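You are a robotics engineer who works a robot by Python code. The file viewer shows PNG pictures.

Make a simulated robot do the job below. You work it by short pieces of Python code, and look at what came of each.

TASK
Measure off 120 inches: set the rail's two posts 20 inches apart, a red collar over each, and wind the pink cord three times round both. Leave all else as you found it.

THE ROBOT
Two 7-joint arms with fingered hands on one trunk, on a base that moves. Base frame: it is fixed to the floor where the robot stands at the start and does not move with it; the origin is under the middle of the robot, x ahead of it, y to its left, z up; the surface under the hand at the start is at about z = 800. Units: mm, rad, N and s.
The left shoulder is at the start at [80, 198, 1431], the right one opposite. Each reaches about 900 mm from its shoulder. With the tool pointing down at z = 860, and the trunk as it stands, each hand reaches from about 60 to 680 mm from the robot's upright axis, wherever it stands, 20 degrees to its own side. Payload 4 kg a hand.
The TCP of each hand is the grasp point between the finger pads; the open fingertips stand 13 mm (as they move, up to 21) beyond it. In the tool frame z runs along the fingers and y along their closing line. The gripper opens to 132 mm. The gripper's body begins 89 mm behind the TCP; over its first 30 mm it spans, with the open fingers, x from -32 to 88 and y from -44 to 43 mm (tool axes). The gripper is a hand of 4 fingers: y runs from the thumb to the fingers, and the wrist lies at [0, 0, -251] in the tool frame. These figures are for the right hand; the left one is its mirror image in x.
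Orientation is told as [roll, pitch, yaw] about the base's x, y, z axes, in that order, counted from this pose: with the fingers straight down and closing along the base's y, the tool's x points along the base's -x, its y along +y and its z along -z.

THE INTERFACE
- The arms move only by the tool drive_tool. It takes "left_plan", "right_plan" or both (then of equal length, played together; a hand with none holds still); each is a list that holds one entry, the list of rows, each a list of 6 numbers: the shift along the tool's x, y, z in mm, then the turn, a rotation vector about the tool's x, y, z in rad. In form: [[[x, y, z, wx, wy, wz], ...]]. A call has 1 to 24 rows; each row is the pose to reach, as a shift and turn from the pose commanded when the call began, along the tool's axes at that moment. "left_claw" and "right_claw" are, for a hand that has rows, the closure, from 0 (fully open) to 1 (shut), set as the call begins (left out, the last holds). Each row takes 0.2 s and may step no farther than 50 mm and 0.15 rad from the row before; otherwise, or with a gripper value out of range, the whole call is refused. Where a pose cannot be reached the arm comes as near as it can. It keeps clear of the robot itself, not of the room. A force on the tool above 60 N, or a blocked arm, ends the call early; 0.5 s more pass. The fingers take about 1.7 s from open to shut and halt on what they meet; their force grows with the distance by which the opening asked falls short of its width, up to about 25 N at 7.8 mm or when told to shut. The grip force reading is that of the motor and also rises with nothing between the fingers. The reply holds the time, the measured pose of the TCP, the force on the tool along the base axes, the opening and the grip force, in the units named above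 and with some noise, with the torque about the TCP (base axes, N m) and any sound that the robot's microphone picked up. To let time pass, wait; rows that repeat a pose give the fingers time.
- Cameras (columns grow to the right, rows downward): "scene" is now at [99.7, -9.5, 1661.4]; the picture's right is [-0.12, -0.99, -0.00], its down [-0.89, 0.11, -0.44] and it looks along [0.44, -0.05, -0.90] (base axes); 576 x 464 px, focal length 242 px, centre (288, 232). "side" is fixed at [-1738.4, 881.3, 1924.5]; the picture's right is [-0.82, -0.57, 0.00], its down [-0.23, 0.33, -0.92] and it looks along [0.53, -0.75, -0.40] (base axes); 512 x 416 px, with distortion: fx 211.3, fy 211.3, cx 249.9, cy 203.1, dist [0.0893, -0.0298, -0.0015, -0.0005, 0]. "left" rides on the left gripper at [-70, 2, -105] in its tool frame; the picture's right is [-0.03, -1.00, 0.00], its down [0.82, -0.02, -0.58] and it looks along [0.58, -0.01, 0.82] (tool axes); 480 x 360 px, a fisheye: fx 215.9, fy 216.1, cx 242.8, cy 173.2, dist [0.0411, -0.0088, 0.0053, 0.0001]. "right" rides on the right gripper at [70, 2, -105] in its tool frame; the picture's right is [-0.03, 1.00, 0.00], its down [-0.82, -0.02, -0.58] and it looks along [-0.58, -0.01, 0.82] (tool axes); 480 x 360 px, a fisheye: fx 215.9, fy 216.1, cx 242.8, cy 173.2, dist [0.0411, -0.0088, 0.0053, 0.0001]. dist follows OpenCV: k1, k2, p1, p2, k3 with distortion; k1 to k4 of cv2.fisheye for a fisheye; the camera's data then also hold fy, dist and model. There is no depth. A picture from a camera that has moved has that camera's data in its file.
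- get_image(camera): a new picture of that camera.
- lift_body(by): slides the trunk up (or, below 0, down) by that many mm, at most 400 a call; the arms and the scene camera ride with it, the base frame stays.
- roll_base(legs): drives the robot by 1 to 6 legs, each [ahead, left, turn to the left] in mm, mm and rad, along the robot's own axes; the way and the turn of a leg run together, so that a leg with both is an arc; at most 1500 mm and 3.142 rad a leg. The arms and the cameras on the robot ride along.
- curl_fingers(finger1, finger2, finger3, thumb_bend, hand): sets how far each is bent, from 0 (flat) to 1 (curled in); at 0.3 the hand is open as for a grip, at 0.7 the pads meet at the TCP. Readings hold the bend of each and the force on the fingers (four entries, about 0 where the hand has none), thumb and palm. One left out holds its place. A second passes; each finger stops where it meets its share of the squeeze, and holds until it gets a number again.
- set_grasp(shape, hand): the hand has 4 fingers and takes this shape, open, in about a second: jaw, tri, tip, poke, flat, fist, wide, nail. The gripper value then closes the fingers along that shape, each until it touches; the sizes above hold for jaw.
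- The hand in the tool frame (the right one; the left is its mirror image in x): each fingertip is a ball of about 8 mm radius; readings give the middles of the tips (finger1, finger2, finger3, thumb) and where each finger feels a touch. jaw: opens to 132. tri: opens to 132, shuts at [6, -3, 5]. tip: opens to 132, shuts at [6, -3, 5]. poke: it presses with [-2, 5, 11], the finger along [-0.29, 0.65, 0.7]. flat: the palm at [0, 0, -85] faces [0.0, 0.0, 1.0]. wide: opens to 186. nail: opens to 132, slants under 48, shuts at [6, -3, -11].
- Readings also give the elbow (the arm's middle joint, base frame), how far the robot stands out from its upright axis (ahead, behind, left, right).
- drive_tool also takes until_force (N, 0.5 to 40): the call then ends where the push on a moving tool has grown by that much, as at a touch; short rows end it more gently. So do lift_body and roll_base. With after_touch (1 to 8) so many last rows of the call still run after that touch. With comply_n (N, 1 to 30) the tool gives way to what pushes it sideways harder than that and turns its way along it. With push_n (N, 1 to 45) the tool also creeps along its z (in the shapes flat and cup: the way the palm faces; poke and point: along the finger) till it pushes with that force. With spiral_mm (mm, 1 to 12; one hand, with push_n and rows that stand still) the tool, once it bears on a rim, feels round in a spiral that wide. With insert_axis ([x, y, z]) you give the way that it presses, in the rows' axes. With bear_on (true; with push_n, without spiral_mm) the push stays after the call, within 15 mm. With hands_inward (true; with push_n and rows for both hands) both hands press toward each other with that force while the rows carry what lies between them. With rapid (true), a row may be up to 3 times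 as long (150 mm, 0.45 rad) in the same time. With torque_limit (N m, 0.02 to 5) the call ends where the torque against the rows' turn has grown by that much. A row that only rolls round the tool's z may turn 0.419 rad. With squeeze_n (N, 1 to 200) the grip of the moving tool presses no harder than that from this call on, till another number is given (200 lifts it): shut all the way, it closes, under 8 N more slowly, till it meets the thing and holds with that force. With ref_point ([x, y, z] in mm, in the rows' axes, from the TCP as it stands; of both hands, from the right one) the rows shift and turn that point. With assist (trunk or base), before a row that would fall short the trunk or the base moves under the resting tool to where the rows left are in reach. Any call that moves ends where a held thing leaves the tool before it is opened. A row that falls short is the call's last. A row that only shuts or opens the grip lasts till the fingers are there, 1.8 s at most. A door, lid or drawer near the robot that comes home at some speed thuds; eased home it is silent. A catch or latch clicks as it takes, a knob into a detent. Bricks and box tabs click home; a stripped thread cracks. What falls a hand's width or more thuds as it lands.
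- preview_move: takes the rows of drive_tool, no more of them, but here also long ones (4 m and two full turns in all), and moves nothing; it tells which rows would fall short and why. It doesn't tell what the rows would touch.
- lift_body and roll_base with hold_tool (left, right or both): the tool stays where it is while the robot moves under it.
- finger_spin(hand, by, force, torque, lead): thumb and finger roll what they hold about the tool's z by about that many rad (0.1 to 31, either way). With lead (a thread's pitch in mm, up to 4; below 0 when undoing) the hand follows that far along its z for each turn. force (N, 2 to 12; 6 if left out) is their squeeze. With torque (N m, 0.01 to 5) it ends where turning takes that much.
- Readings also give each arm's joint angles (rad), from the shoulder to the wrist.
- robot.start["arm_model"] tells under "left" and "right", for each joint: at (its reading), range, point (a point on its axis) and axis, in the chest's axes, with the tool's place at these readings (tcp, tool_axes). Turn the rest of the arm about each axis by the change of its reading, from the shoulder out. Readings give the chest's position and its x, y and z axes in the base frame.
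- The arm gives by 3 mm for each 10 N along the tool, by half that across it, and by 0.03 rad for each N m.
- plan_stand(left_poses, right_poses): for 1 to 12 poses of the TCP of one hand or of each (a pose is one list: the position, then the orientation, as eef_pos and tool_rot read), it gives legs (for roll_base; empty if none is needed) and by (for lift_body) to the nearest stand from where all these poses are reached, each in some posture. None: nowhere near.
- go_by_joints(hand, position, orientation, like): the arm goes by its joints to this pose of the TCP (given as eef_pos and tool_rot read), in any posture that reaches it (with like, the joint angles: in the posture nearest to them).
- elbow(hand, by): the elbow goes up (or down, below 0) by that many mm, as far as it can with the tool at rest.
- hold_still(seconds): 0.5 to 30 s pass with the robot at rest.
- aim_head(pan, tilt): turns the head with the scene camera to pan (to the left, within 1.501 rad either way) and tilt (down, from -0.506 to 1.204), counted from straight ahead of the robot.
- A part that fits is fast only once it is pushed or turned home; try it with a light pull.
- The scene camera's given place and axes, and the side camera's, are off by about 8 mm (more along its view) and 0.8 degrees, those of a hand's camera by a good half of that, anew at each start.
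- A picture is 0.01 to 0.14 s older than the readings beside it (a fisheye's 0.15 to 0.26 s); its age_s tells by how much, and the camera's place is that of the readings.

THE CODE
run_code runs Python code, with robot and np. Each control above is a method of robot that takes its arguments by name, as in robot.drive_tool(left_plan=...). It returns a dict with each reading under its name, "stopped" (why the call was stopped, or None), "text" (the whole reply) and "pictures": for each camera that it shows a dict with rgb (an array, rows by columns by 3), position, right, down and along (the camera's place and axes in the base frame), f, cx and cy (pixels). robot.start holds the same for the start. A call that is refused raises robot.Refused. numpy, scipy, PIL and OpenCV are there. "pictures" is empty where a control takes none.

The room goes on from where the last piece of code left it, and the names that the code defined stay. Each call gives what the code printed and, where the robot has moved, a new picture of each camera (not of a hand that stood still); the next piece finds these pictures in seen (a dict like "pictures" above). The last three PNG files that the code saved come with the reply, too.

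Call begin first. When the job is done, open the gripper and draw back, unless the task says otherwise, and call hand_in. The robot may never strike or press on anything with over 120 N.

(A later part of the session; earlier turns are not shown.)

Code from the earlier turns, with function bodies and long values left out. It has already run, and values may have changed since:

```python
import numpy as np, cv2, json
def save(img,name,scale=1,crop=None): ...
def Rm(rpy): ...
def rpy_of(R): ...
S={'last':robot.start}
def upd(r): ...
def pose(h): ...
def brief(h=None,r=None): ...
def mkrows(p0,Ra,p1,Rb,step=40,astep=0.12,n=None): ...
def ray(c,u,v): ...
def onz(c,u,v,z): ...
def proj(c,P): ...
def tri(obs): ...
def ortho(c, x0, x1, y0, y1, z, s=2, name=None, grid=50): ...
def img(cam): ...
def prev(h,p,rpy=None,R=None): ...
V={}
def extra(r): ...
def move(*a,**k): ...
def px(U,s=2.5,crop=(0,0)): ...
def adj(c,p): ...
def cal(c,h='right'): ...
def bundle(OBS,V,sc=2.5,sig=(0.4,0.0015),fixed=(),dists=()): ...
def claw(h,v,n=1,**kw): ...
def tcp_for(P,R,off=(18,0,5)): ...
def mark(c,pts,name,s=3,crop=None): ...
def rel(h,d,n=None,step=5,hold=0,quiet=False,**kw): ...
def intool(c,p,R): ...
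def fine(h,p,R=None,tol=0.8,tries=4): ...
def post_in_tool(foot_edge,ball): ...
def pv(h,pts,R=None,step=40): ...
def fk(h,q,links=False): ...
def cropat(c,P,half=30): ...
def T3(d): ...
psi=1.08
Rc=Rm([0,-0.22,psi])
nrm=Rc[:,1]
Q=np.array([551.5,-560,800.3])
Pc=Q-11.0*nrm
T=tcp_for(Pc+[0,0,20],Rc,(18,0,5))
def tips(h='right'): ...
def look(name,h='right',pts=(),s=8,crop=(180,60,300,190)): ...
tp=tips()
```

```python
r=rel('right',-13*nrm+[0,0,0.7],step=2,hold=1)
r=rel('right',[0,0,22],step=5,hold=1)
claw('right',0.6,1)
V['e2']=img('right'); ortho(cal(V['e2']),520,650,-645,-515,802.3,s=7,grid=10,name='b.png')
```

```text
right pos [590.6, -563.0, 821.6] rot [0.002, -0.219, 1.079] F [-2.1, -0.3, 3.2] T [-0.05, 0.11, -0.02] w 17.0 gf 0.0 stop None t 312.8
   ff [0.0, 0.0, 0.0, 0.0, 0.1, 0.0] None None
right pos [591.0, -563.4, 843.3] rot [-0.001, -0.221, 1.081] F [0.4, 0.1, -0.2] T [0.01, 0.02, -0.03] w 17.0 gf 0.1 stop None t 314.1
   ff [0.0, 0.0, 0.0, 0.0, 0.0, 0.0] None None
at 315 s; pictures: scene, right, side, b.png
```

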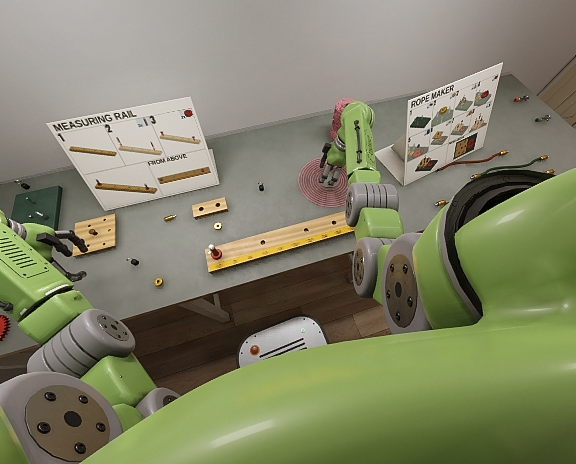

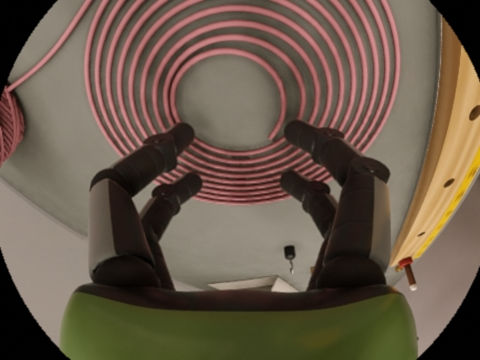

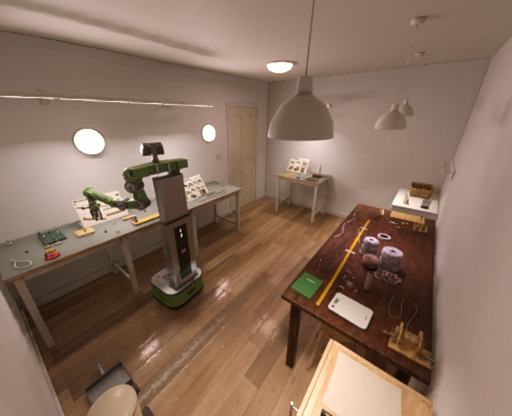

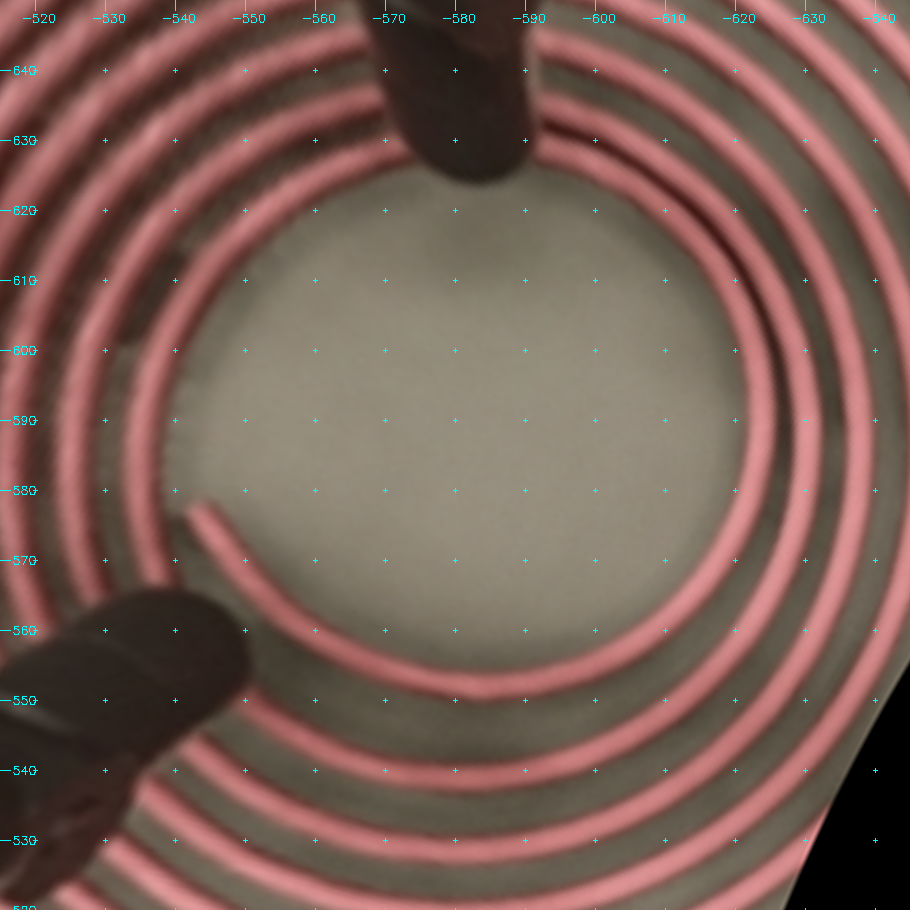

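```python
psi=1.15; Rc=Rm([0,-0.22,psi]); nrm=Rc[:,1]; Q=np.array([555,-568.5,800.3])
Pc=Q-7.0*nrm
T=tcp_for(Pc+[0,0,20],Rc,(18,0,5)); move('right',T,R=Rc,claw=0.91,step=8,hold=5); fine('right',T,tol=1.0,tries=3)
tp=tips(); print(tp,S['last']['right_fingertips'])
look('a4',pts=[Q+[0,0,2],[*tp[0][:2],802.3],[*tp[3][:2],802.3]])
r=rel('right',[0,0,-13],step=1,until_force=2.5)
tp=tips(); print(tp)
look('b4',pts=[Q+[0,0,2]])
```

```text
right pos [568.0, -557.9, 829.6] rot [-0.004, -0.219, 1.151] F [-1.1, 0.0, -0.7] T [0.01, 0.0, -0.01] w 11.4 gf 0.1 stop None t 317.5
right pos [568.4, -555.8, 828.8] rot [-0.004, -0.219, 1.151] F [-0.2, -1.0, 0.0] T [-0.02, 0.0, -0.01] w 11.9 gf 0.0 stop None t 319.0
[[ 550.35 -565.39  819.73]
 [ 563.24 -532.57  828.08]
 [ 589.06 -544.88  828.55]
 [ 574.46 -576.87  819.9 ]] [[17.7, 12.6, 5.3], [-18.5, 14.2, 4.8], [-17.9, -14.4, 4.3], [18.3, -14.1, 5.1]]
right pos [569.8, -554.7, 818.6] rot [-0.003, -0.218, 1.151] F [0.7, 0.5, 0.0] T [-0.03, 0.01, -0.01] w 12.0 gf 0.0 stop stopped in row 11 (right hand): the force on the tool changed by as much as was asked; the commanded pose now lies on the row's line, as far along as the tool got t 321.8
   ff [0.0, 0.0, 0.0, 0.0, 0.1, 0.0] None None
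   !! stopped in row 11 (right hand): the force on the tool changed by as much as was asked; the commanded pose now lies on the row's line, as far along as the tool got
[[ 551.74 -564.3   809.56]
 [ 564.63 -531.47  817.87]
 [ 590.46 -543.77  818.32]
 [ 575.85 -575.77  809.7 ]]
at 322 s; pictures: scene, right, side, a.png, b.png
```

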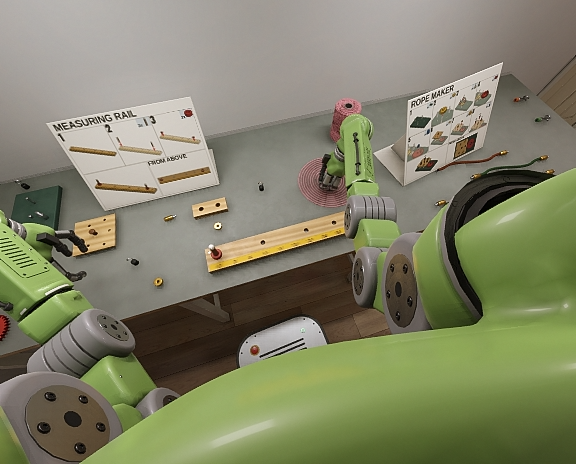

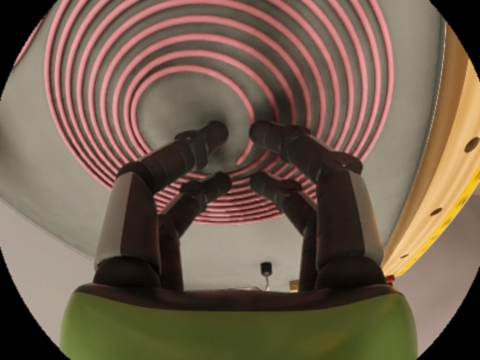

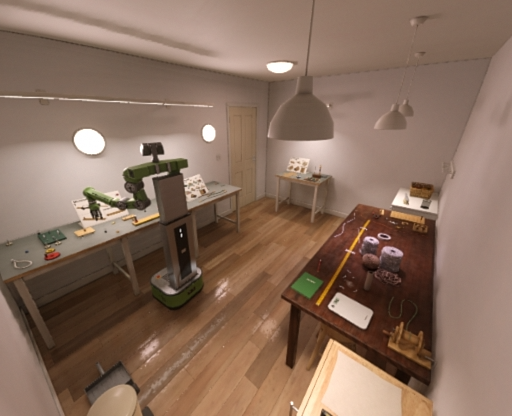

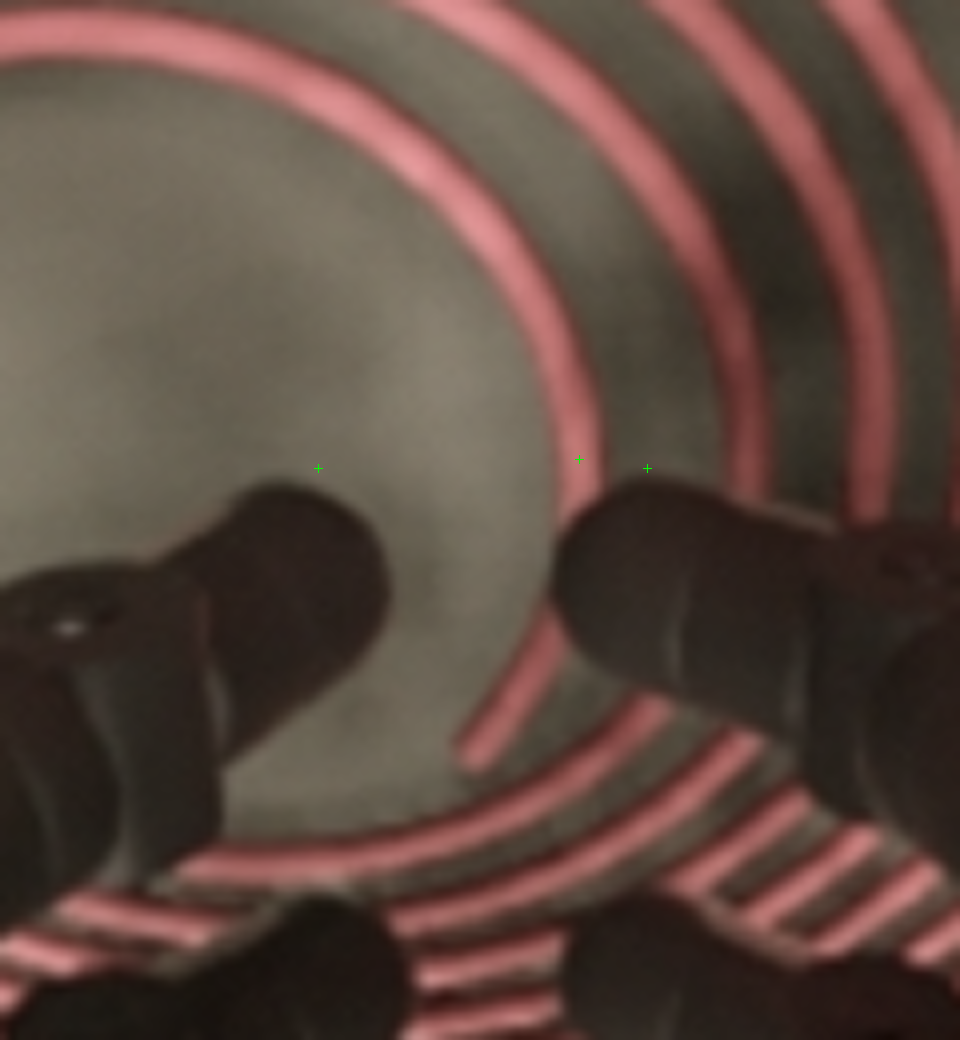

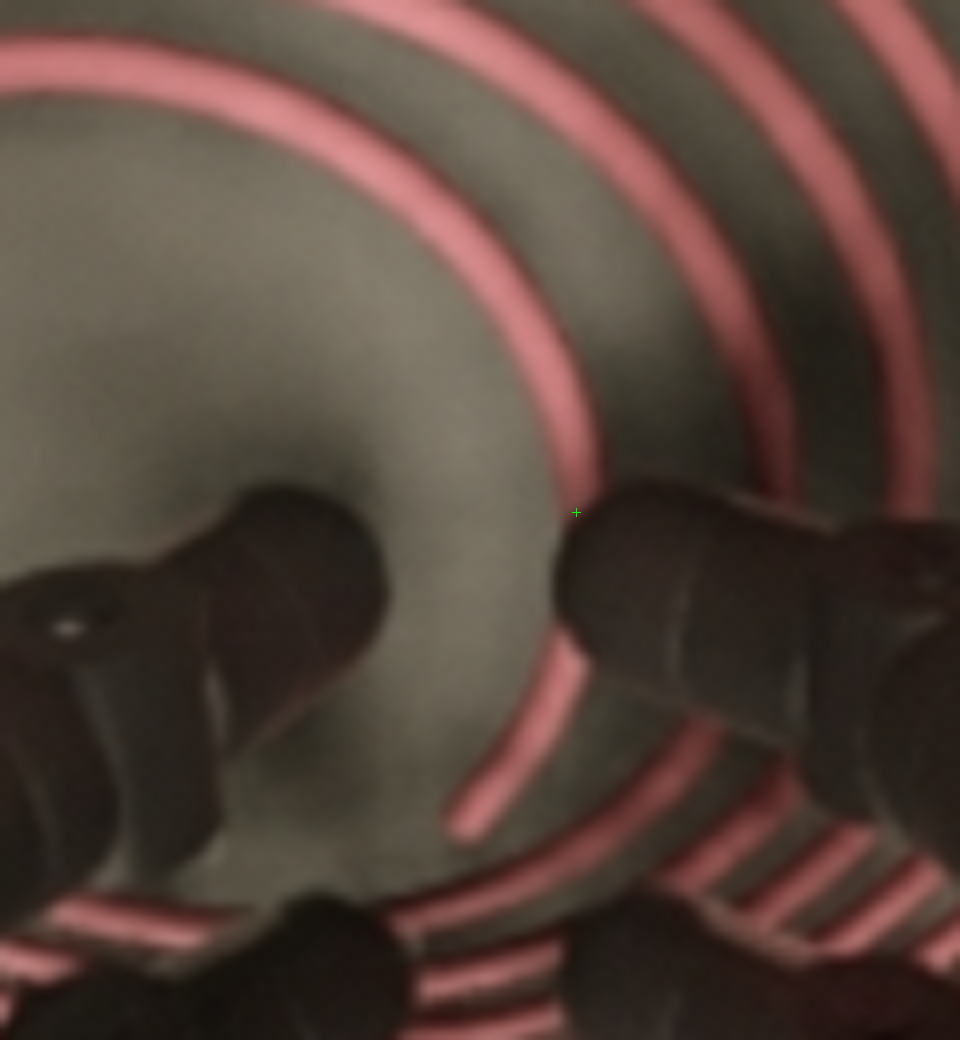

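```python
r=upd(robot.drive_tool(right_plan=[[[0]*6]*3],push_n=3)); brief('right')
r=claw('right',1.0,8,squeeze_n=200,push_n=3); brief('right'); print(r['right_finger forces'],r.get('right_touch'),r['right_fingertips'])
look('a5')
r=rel('right',[0,0,30],step=4,hold=2)
look('b5')
```

```text
right pos [569.8, -554.7, 818.4] rot [-0.004, -0.218, 1.151] F [0.0, -0.6, 2.6] T [-0.06, 0.05, -0.02] w 12.1 gf 0.0 stop None t 322.6
right pos [569.4, -555.5, 819.3] rot [-0.004, -0.217, 1.149] F [-1.1, 0.3, 3.8] T [-0.05, 0.08, -0.04] w 0.1 gf 25.4 stop None t 324.4
[0.0, 0.0, 0.0, 0.1, 0.0, 0.0] None [[17.7, 6.7, 6.6], [-17.4, 4.9, 6.1], [-17.5, -4.0, 6.3], [17.3, -2.1, 5.5]]
right pos [568.3, -554.6, 847.6] rot [-0.004, -0.22, 1.149] F [0.0, -0.4, 0.3] T [0.01, 0.01, 0.02] w 0.1 gf 25.2 stop None t 326.5
   ff [0.1, 0.0, 0.0, 0.0, 0.1, 0.1] None [-0.16, 0.74, -0.06]
at 327 s; pictures: scene, right, side, a.png, b.png
```

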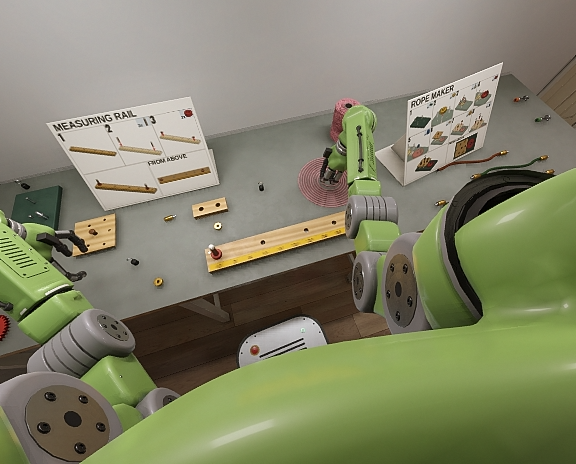

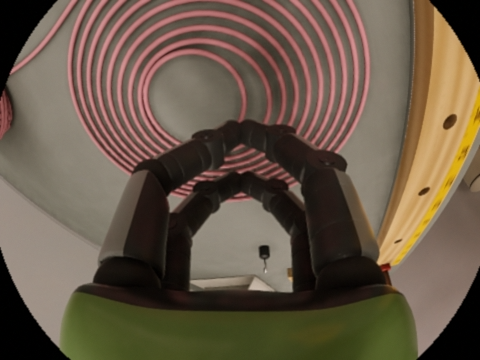

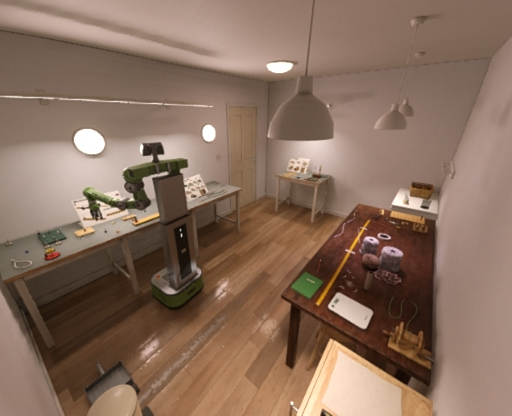

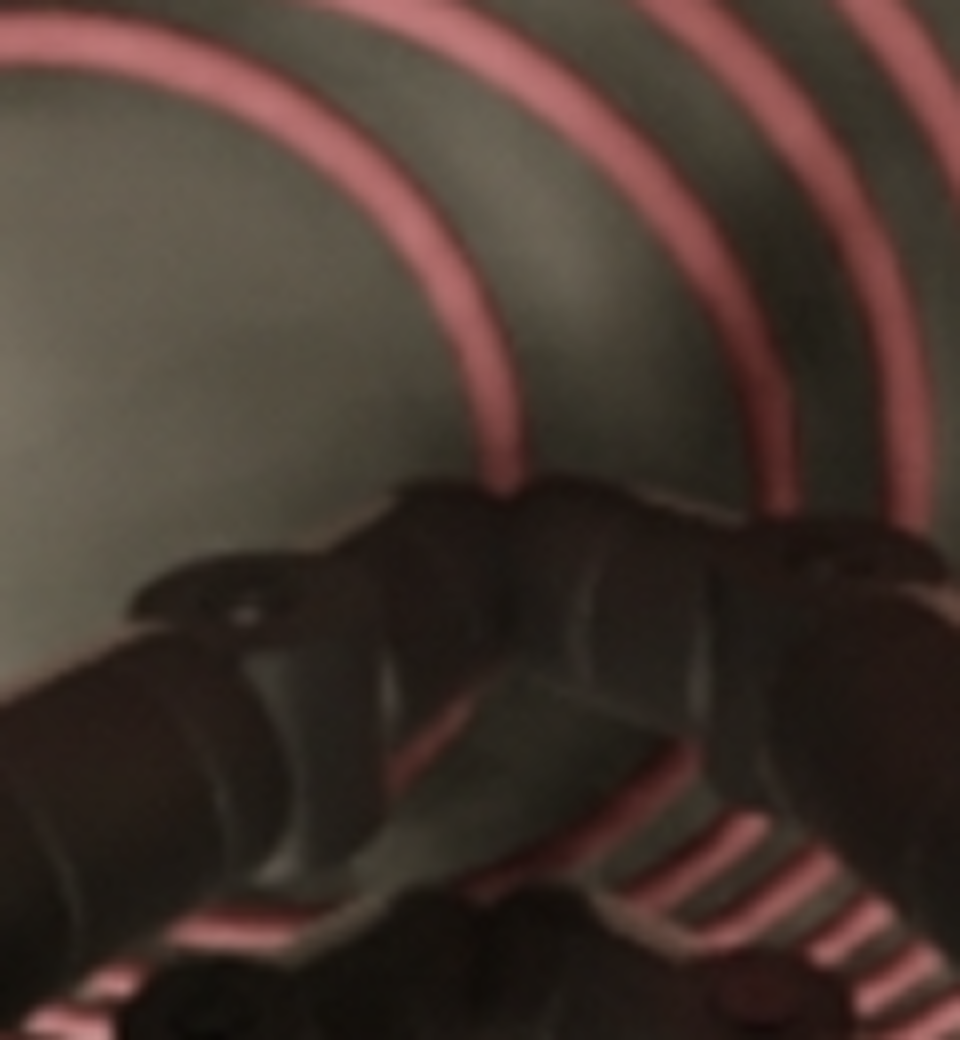

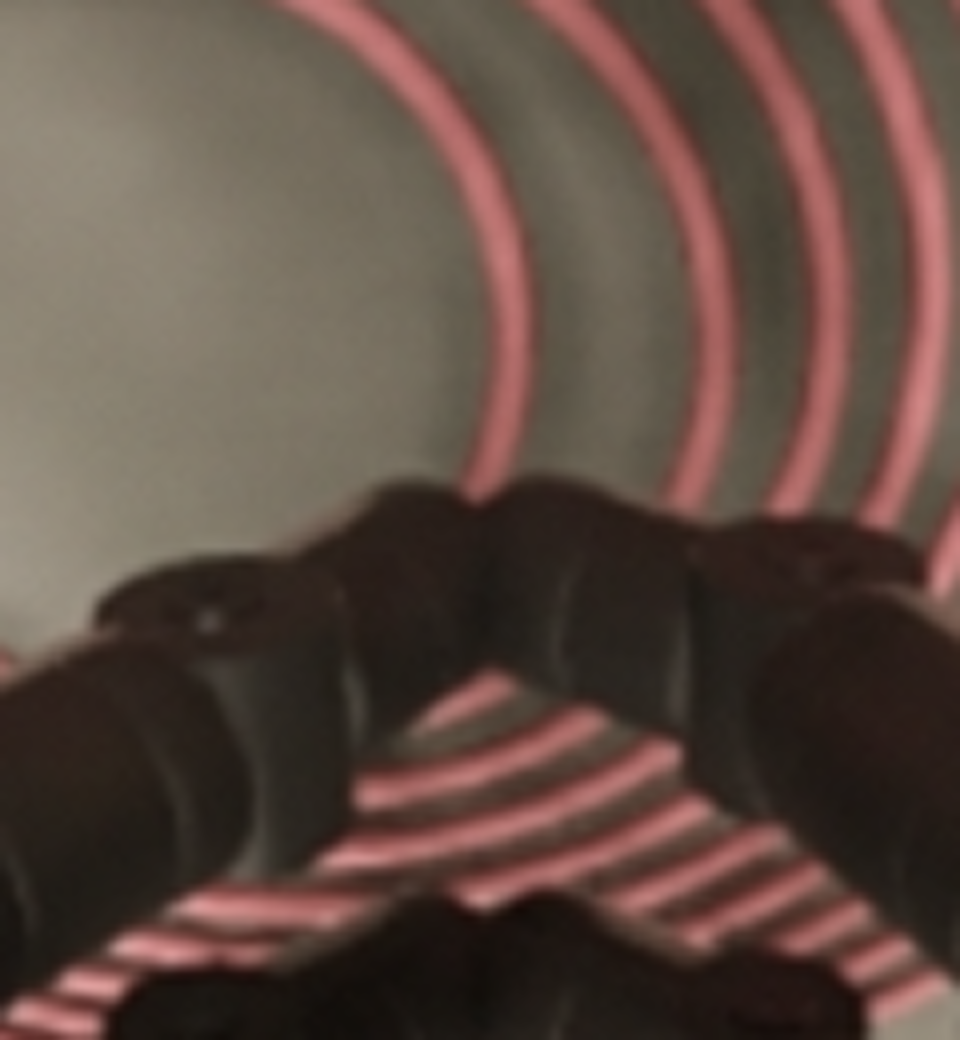

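```python
claw('right',0.55,1)
def survey(name='b',s=7,box=(520,650,-645,-515),z=802.3,h='right'):
    c=img(h); V['sv']=c; ortho(cal(c,h),*box,z,s=s,grid=10,name=name+'.png'); return c
survey()
# picture of the other shapes, in free air
rel('right',[0,0,25],step=10)
r=upd(robot.set_grasp(shape='nail',hand='right'))
ims=[]
for v in (0.8,0.93,1.0):
    r=claw('right',v,3); print(v,r['right_fingertips'],r['right_grip_width'],r['right_bend']); ims.append(img('right')['rgb'][80:260,140:340])
save(np.hstack(ims),'a.png',2.5)
```

```text
right pos [567.9, -555.8, 874.6] rot [-0.004, -0.218, 1.149] F [0.3, 0.3, 0.1] T [-0.05, 0.04, 0.01] w 58.7 gf 0.0 stop None t 331.0
   ff [0.0, 0.1, 0.0, 0.0, 0.1, 0.0] None None
0.8 [[18.2, 20.2, -10.0], [-18.0, 20.7, -10.4], [-17.7, -21.4, -11.7], [17.8, -21.0, -10.9]] 25.9 [0.68, 0.67, 0.67, 0.51]
0.93 [[17.8, 13.2, -10.6], [-17.8, 12.2, -11.7], [-18.0, -11.8, -10.6], [17.9, -12.8, -10.8]] 8.2 [0.72, 0.73, 0.73, 0.57]
1.0 [[17.2, 5.1, -11.4], [-18.0, 5.8, -12.4], [-18.2, -4.6, -12.3], [18.3, -5.1, -12.4]] 0.0 [0.76, 0.76, 0.76, 0.87]
at 337 s; pictures: scene, right, side, b.png, a.png
```

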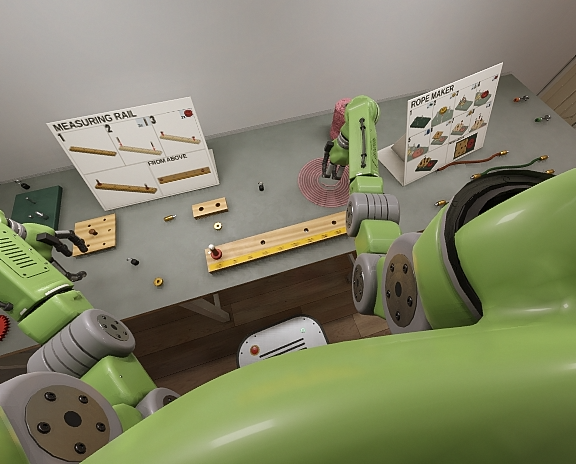

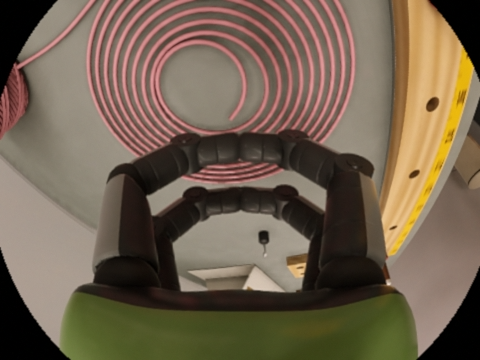

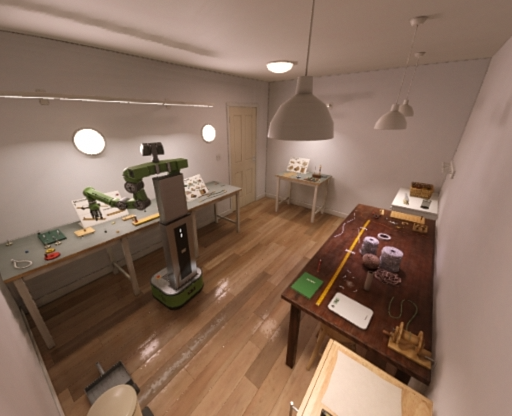

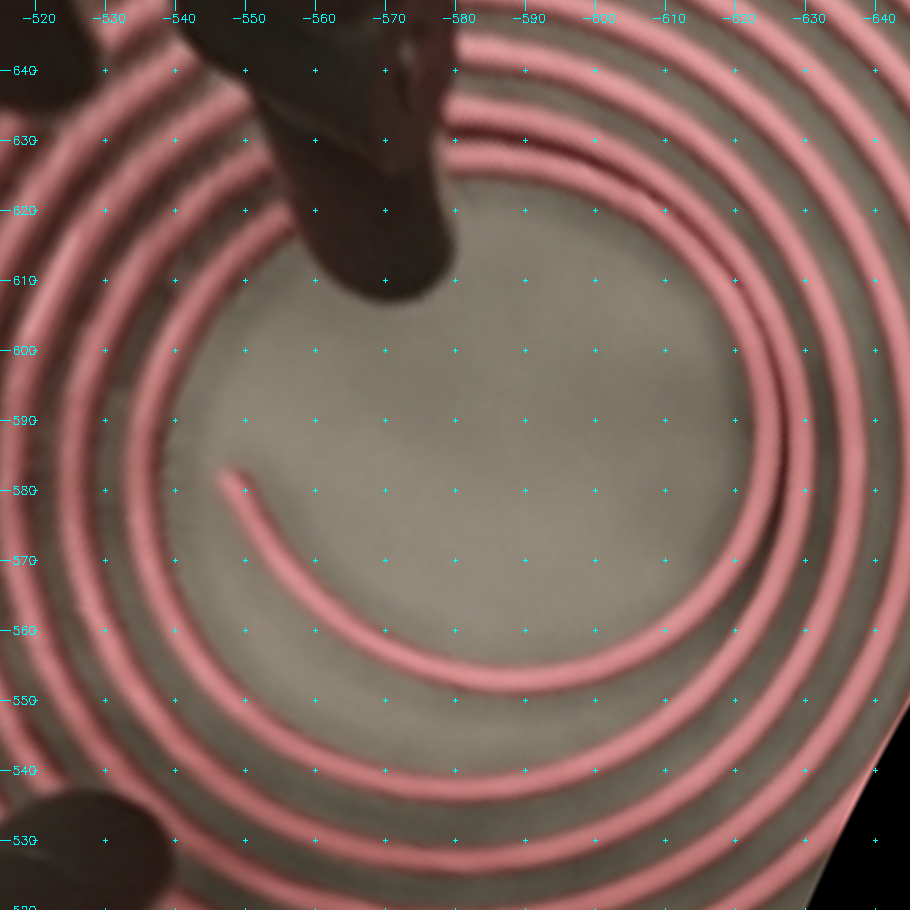

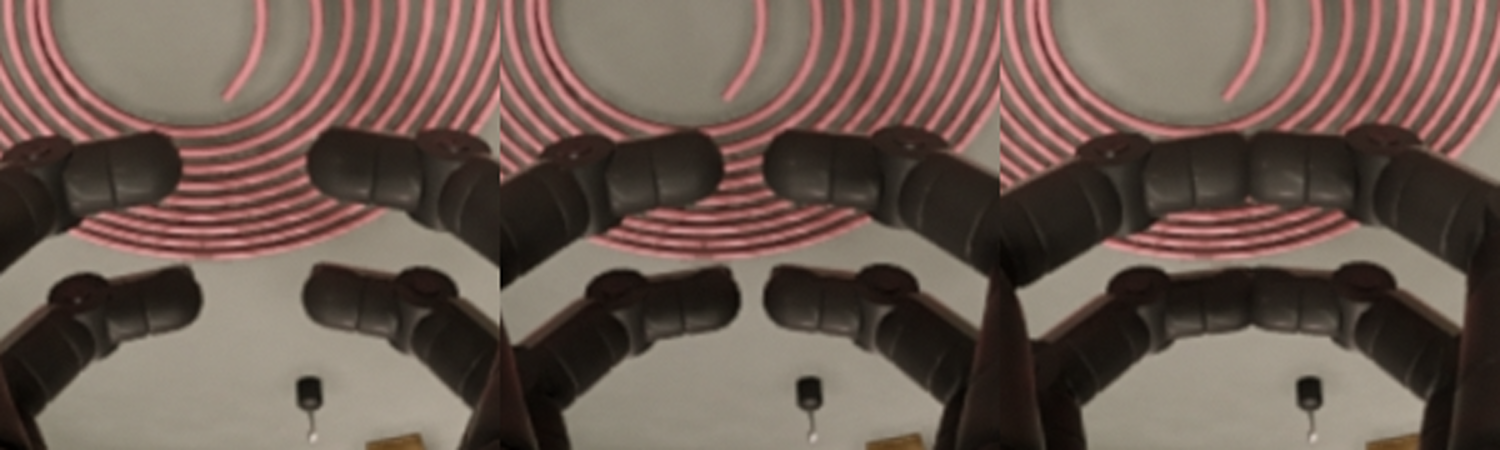

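```python
r=upd(robot.set_grasp(shape='jaw',hand='right'))
psi=0.877; Rc=Rm([0,0,psi]); nrm=Rc[:,1]; M=np.array([566.5,-564.3,800.3])-5.0*nrm
T=M+[0,0,26]; move('right',T+[0,0,20],R=Rc,claw=0.91,step=10,hold=8); move('right',T,R=Rc,step=8,hold=1); fine('right',T,tol=1.0,tries=3)
tp=tips(); look('a6',pts=[[*t[:2],802.3] for t in tp],crop=(180,80,300,210))
r=rel('right',[0,0,-14],step=1,until_force=2.5)
r=upd(robot.drive_tool(right_plan=[[[0]*6]*5],push_n=10)); brief('right'); print(r['right_finger forces'],r.get('right_touch'),r['right_fingertips'])
look('b6',crop=(180,80,300,210))
```

```text
right pos [572.2, -567.8, 844.6] rot [0.002, 0.002, 0.88] F [0.2, 0.0, 0.7] T [0.01, 0.02, -0.05] w 11.4 gf 0.1 stop None t 341.2
right pos [568.8, -568.3, 825.6] rot [0.002, 0.002, 0.88] F [0.6, -0.8, -0.3] T [0.02, 0.01, 0.04] w 12.3 gf 0.0 stop None t 342.2
right pos [571.1, -567.3, 826.7] rot [0.002, 0.002, 0.88] F [0.8, 0.1, -0.7] T [0.01, -0.01, 0.04] w 12.3 gf 0.1 stop None t 344.9
right pos [571.4, -565.8, 814.2] rot [0.002, 0.002, 0.88] F [0.2, -0.1, 0.7] T [-0.01, 0.01, -0.01] w 12.4 gf 0.1 stop stopped in row 14 (right hand): the force on the tool changed by as much as was asked; the commanded pose now lies on the row's line, as far along as the tool got t 348.3
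   ff [0.1, 0.2, 0.0, 0.0, 0.0, 0.0] None None
   !! stopped in row 14 (right hand): the force on the tool changed by as much as was asked; the commanded pose now lies on the row's line, as far along as the tool got
right pos [571.5, -566.1, 813.8] rot [-0.004, 0.0, 0.881] F [-1.1, 0.9, 10.3] T [0.05, 0.07, 0.08] w 12.9 gf 0.1 stop None t 349.4
[2.1, 4.8, 0.7, 0.1, 2.5, 0.1] [[19.8, 13.0, 13.2], [-17.5, 13.3, 13.8], [-17.6, -11.6, 14.0], [19.0, -16.0, 14.4]] [[18.0, 14.2, 5.1], [-18.4, 13.6, 4.5], [-17.5, -13.7, 4.6], [17.8, -14.0, 4.9]]
at 349 s; pictures: scene, right, side, a.png, b.png
```

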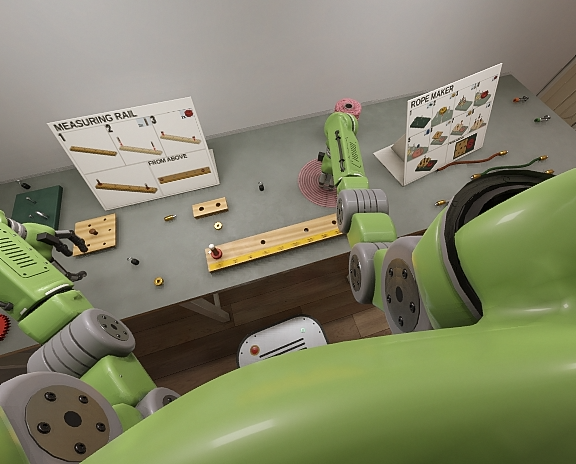

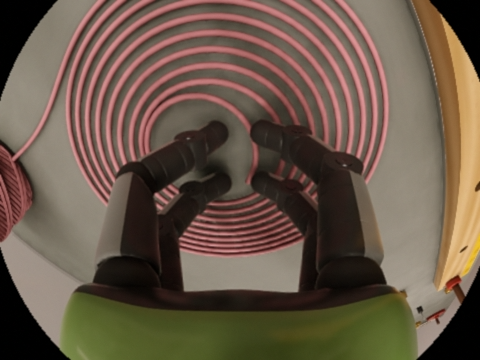

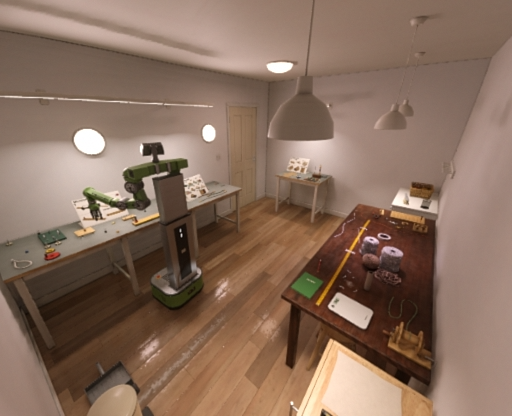

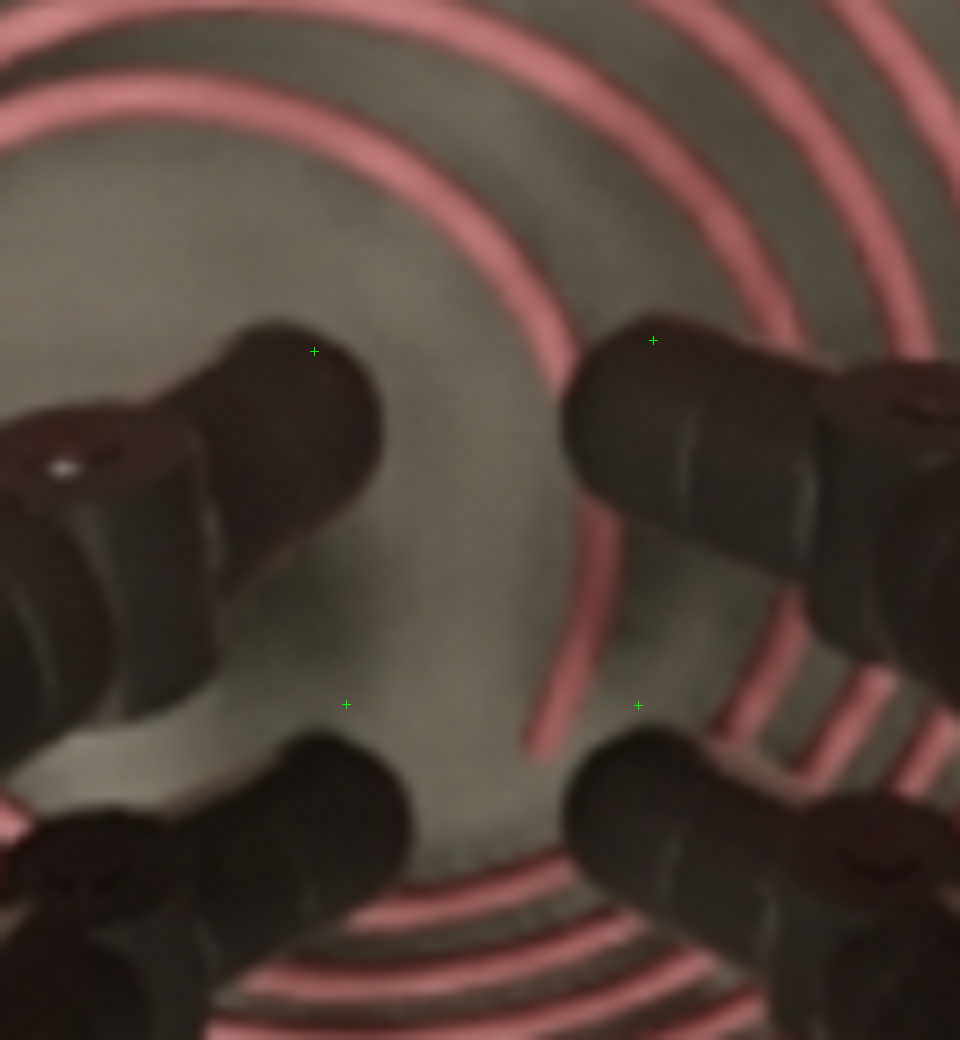

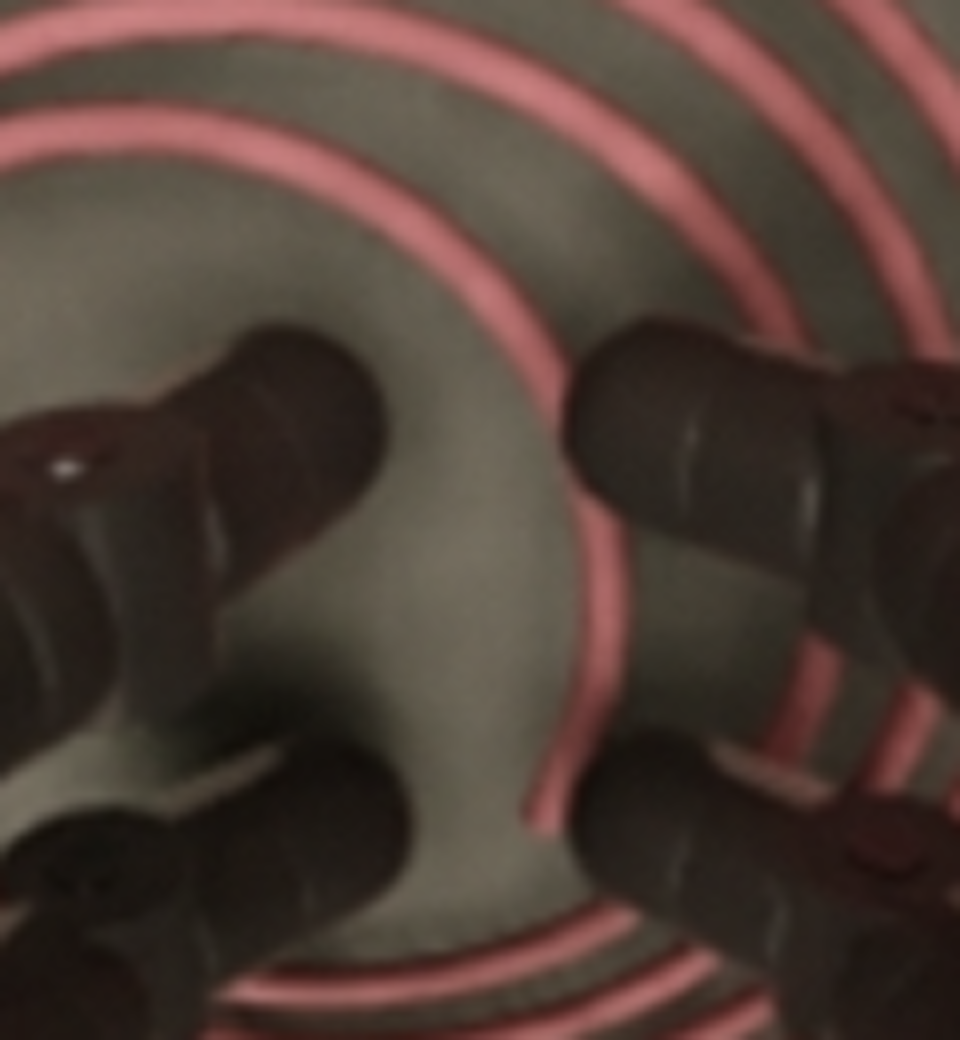

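```python
r=claw('right',0.985,5,push_n=10); brief('right'); print(r['right_finger forces'],r.get('right_touch'),r['right_fingertips'])
look('a7',crop=(180,80,300,210))
r=claw('right',1.0,6,push_n=10); brief('right'); print(r['right_finger forces'],r.get('right_touch'),r['right_fingertips'])
look('b7',crop=(180,80,300,210))
r=rel('right',[0,0,30],step=2.5,hold=2); print(r['right_fingertips'])
look('c7',crop=(180,80,300,210))
```

```text
right pos [573.5, -566.8, 815.2] rot [-0.007, 0.001, 0.877] F [-1.2, 0.8, 12.7] T [-0.01, 0.05, -0.07] w 0.0 gf 25.1 stop None t 350.9
[0.0, 0.0, 0.0, 0.0, 0.0, 0.0] None [[18.0, 5.3, 5.7], [-17.6, 3.8, 5.8], [-17.7, -3.3, 6.1], [18.6, -1.9, 6.0]]
right pos [573.4, -566.7, 815.1] rot [-0.007, 0.0, 0.878] F [-0.2, -1.6, 8.9] T [-0.01, 0.02, -0.03] w 0.0 gf 24.7 stop None t 352.4
[0.1, 0.1, 0.0, 0.0, 0.0, 0.0] None [[18.0, 5.3, 5.7], [-17.5, 5.0, 5.9], [-17.7, -3.3, 6.1], [19.0, -1.0, 5.8]]
right pos [571.4, -567.1, 839.6] rot [0.002, 0.0, 0.879] F [-0.6, 0.4, 0.1] T [0.0, 0.01, 0.02] w 0.0 gf 24.9 stop None t 355.6
   ff [0.1, 0.0, 0.0, 0.1, 0.0, 0.1] None [0.1, 0.18, -0.01]
[[17.9, 5.0, 4.8], [-17.8, 3.9, 5.3], [-17.9, -4.3, 5.0], [19.4, -2.9, 5.6]]
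at 356 s; pictures: scene, right, side, a.png, b.png, c.png
```

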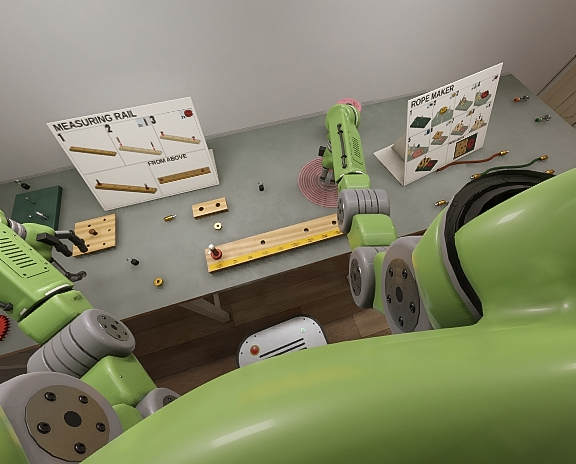

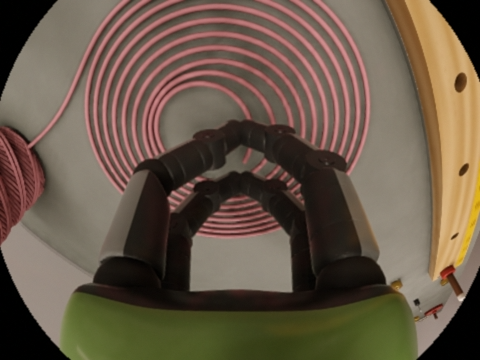

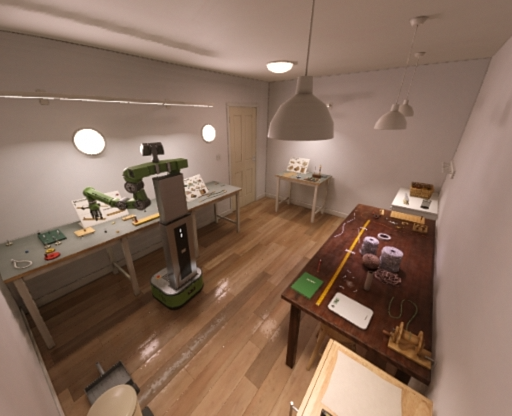

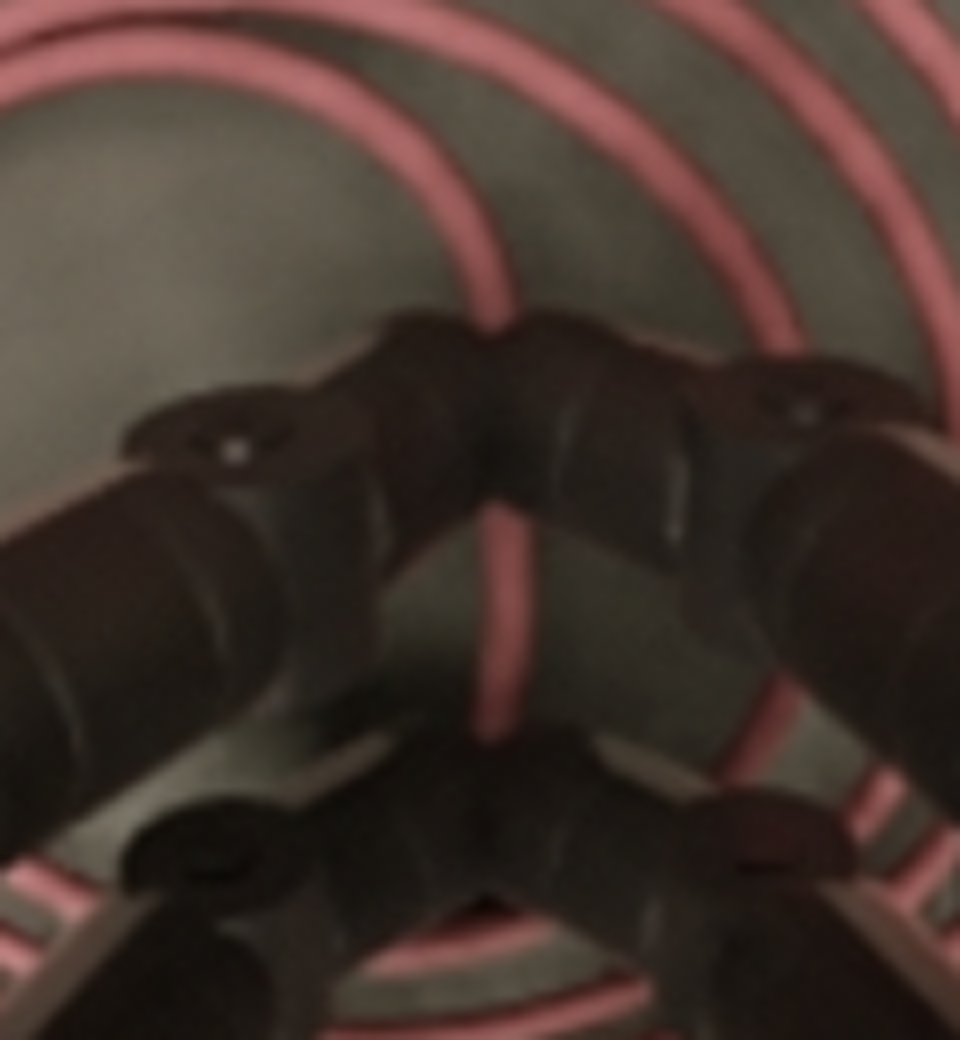

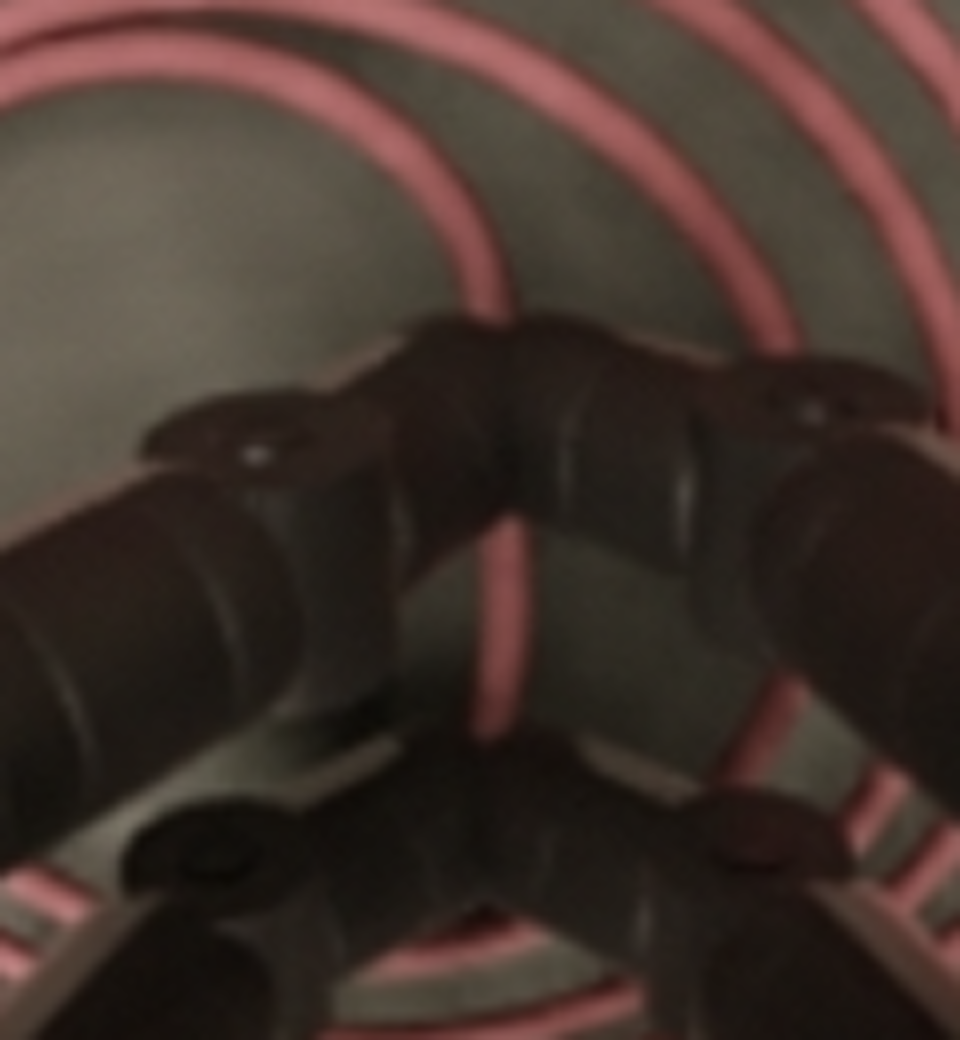

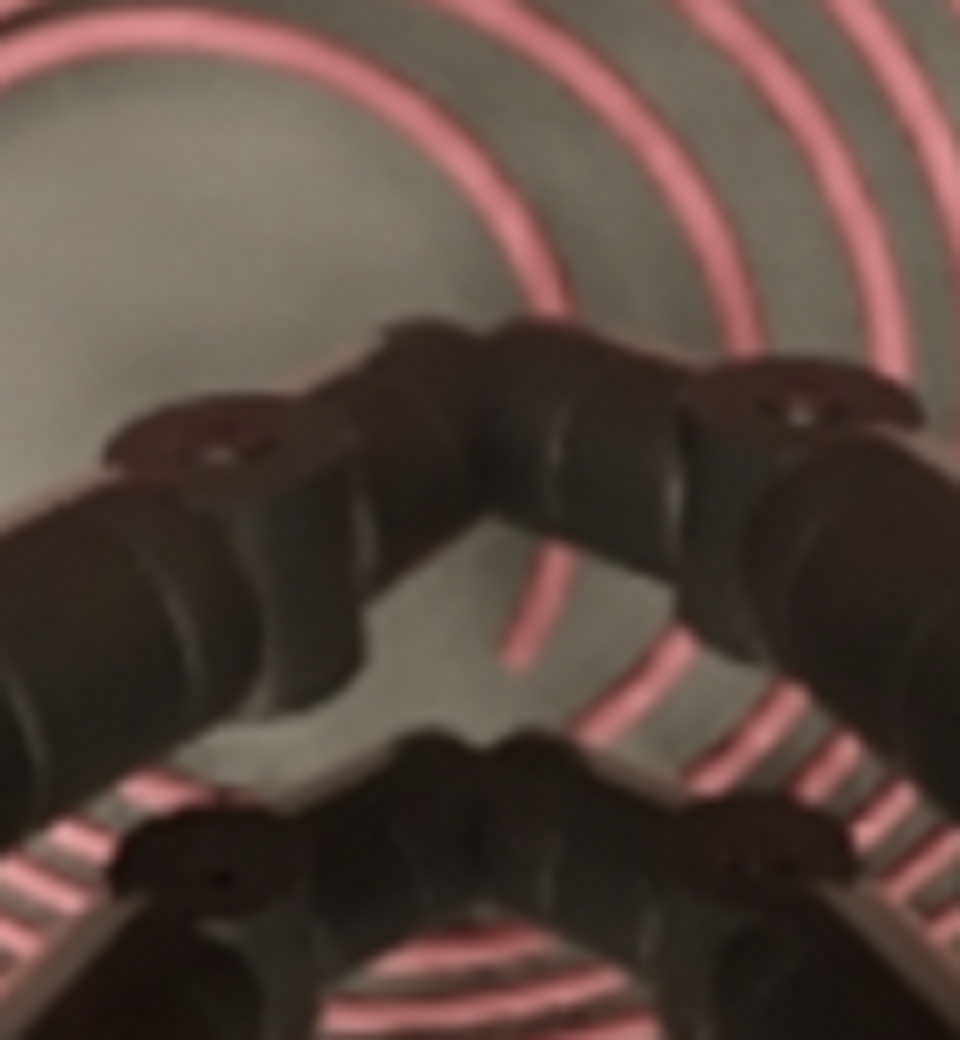

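```python
claw('right',0.55,1)
rel('right',[0,0,12],step=10,hold=1)
survey()
r=upd(robot.set_grasp(shape='nail',hand='right'))
r=claw('right',0.89,3); print(r['right_fingertips'],r['right_grip_width'])
```

```text
right pos [571.0, -568.1, 850.9] rot [0.001, 0.0, 0.879] F [-0.6, -0.8, -0.9] T [-0.04, 0.02, 0.0] w 59.0 gf 0.1 stop None t 359.6
   ff [0.1, 0.0, 0.0, 0.0, 0.0, 0.1] None None
[[17.5, 14.0, -10.4], [-18.2, 14.2, -11.2], [-17.4, -15.3, -11.5], [17.2, -15.1, -10.6]] 12.1
at 364 s; pictures: scene, right, side, b.png
```

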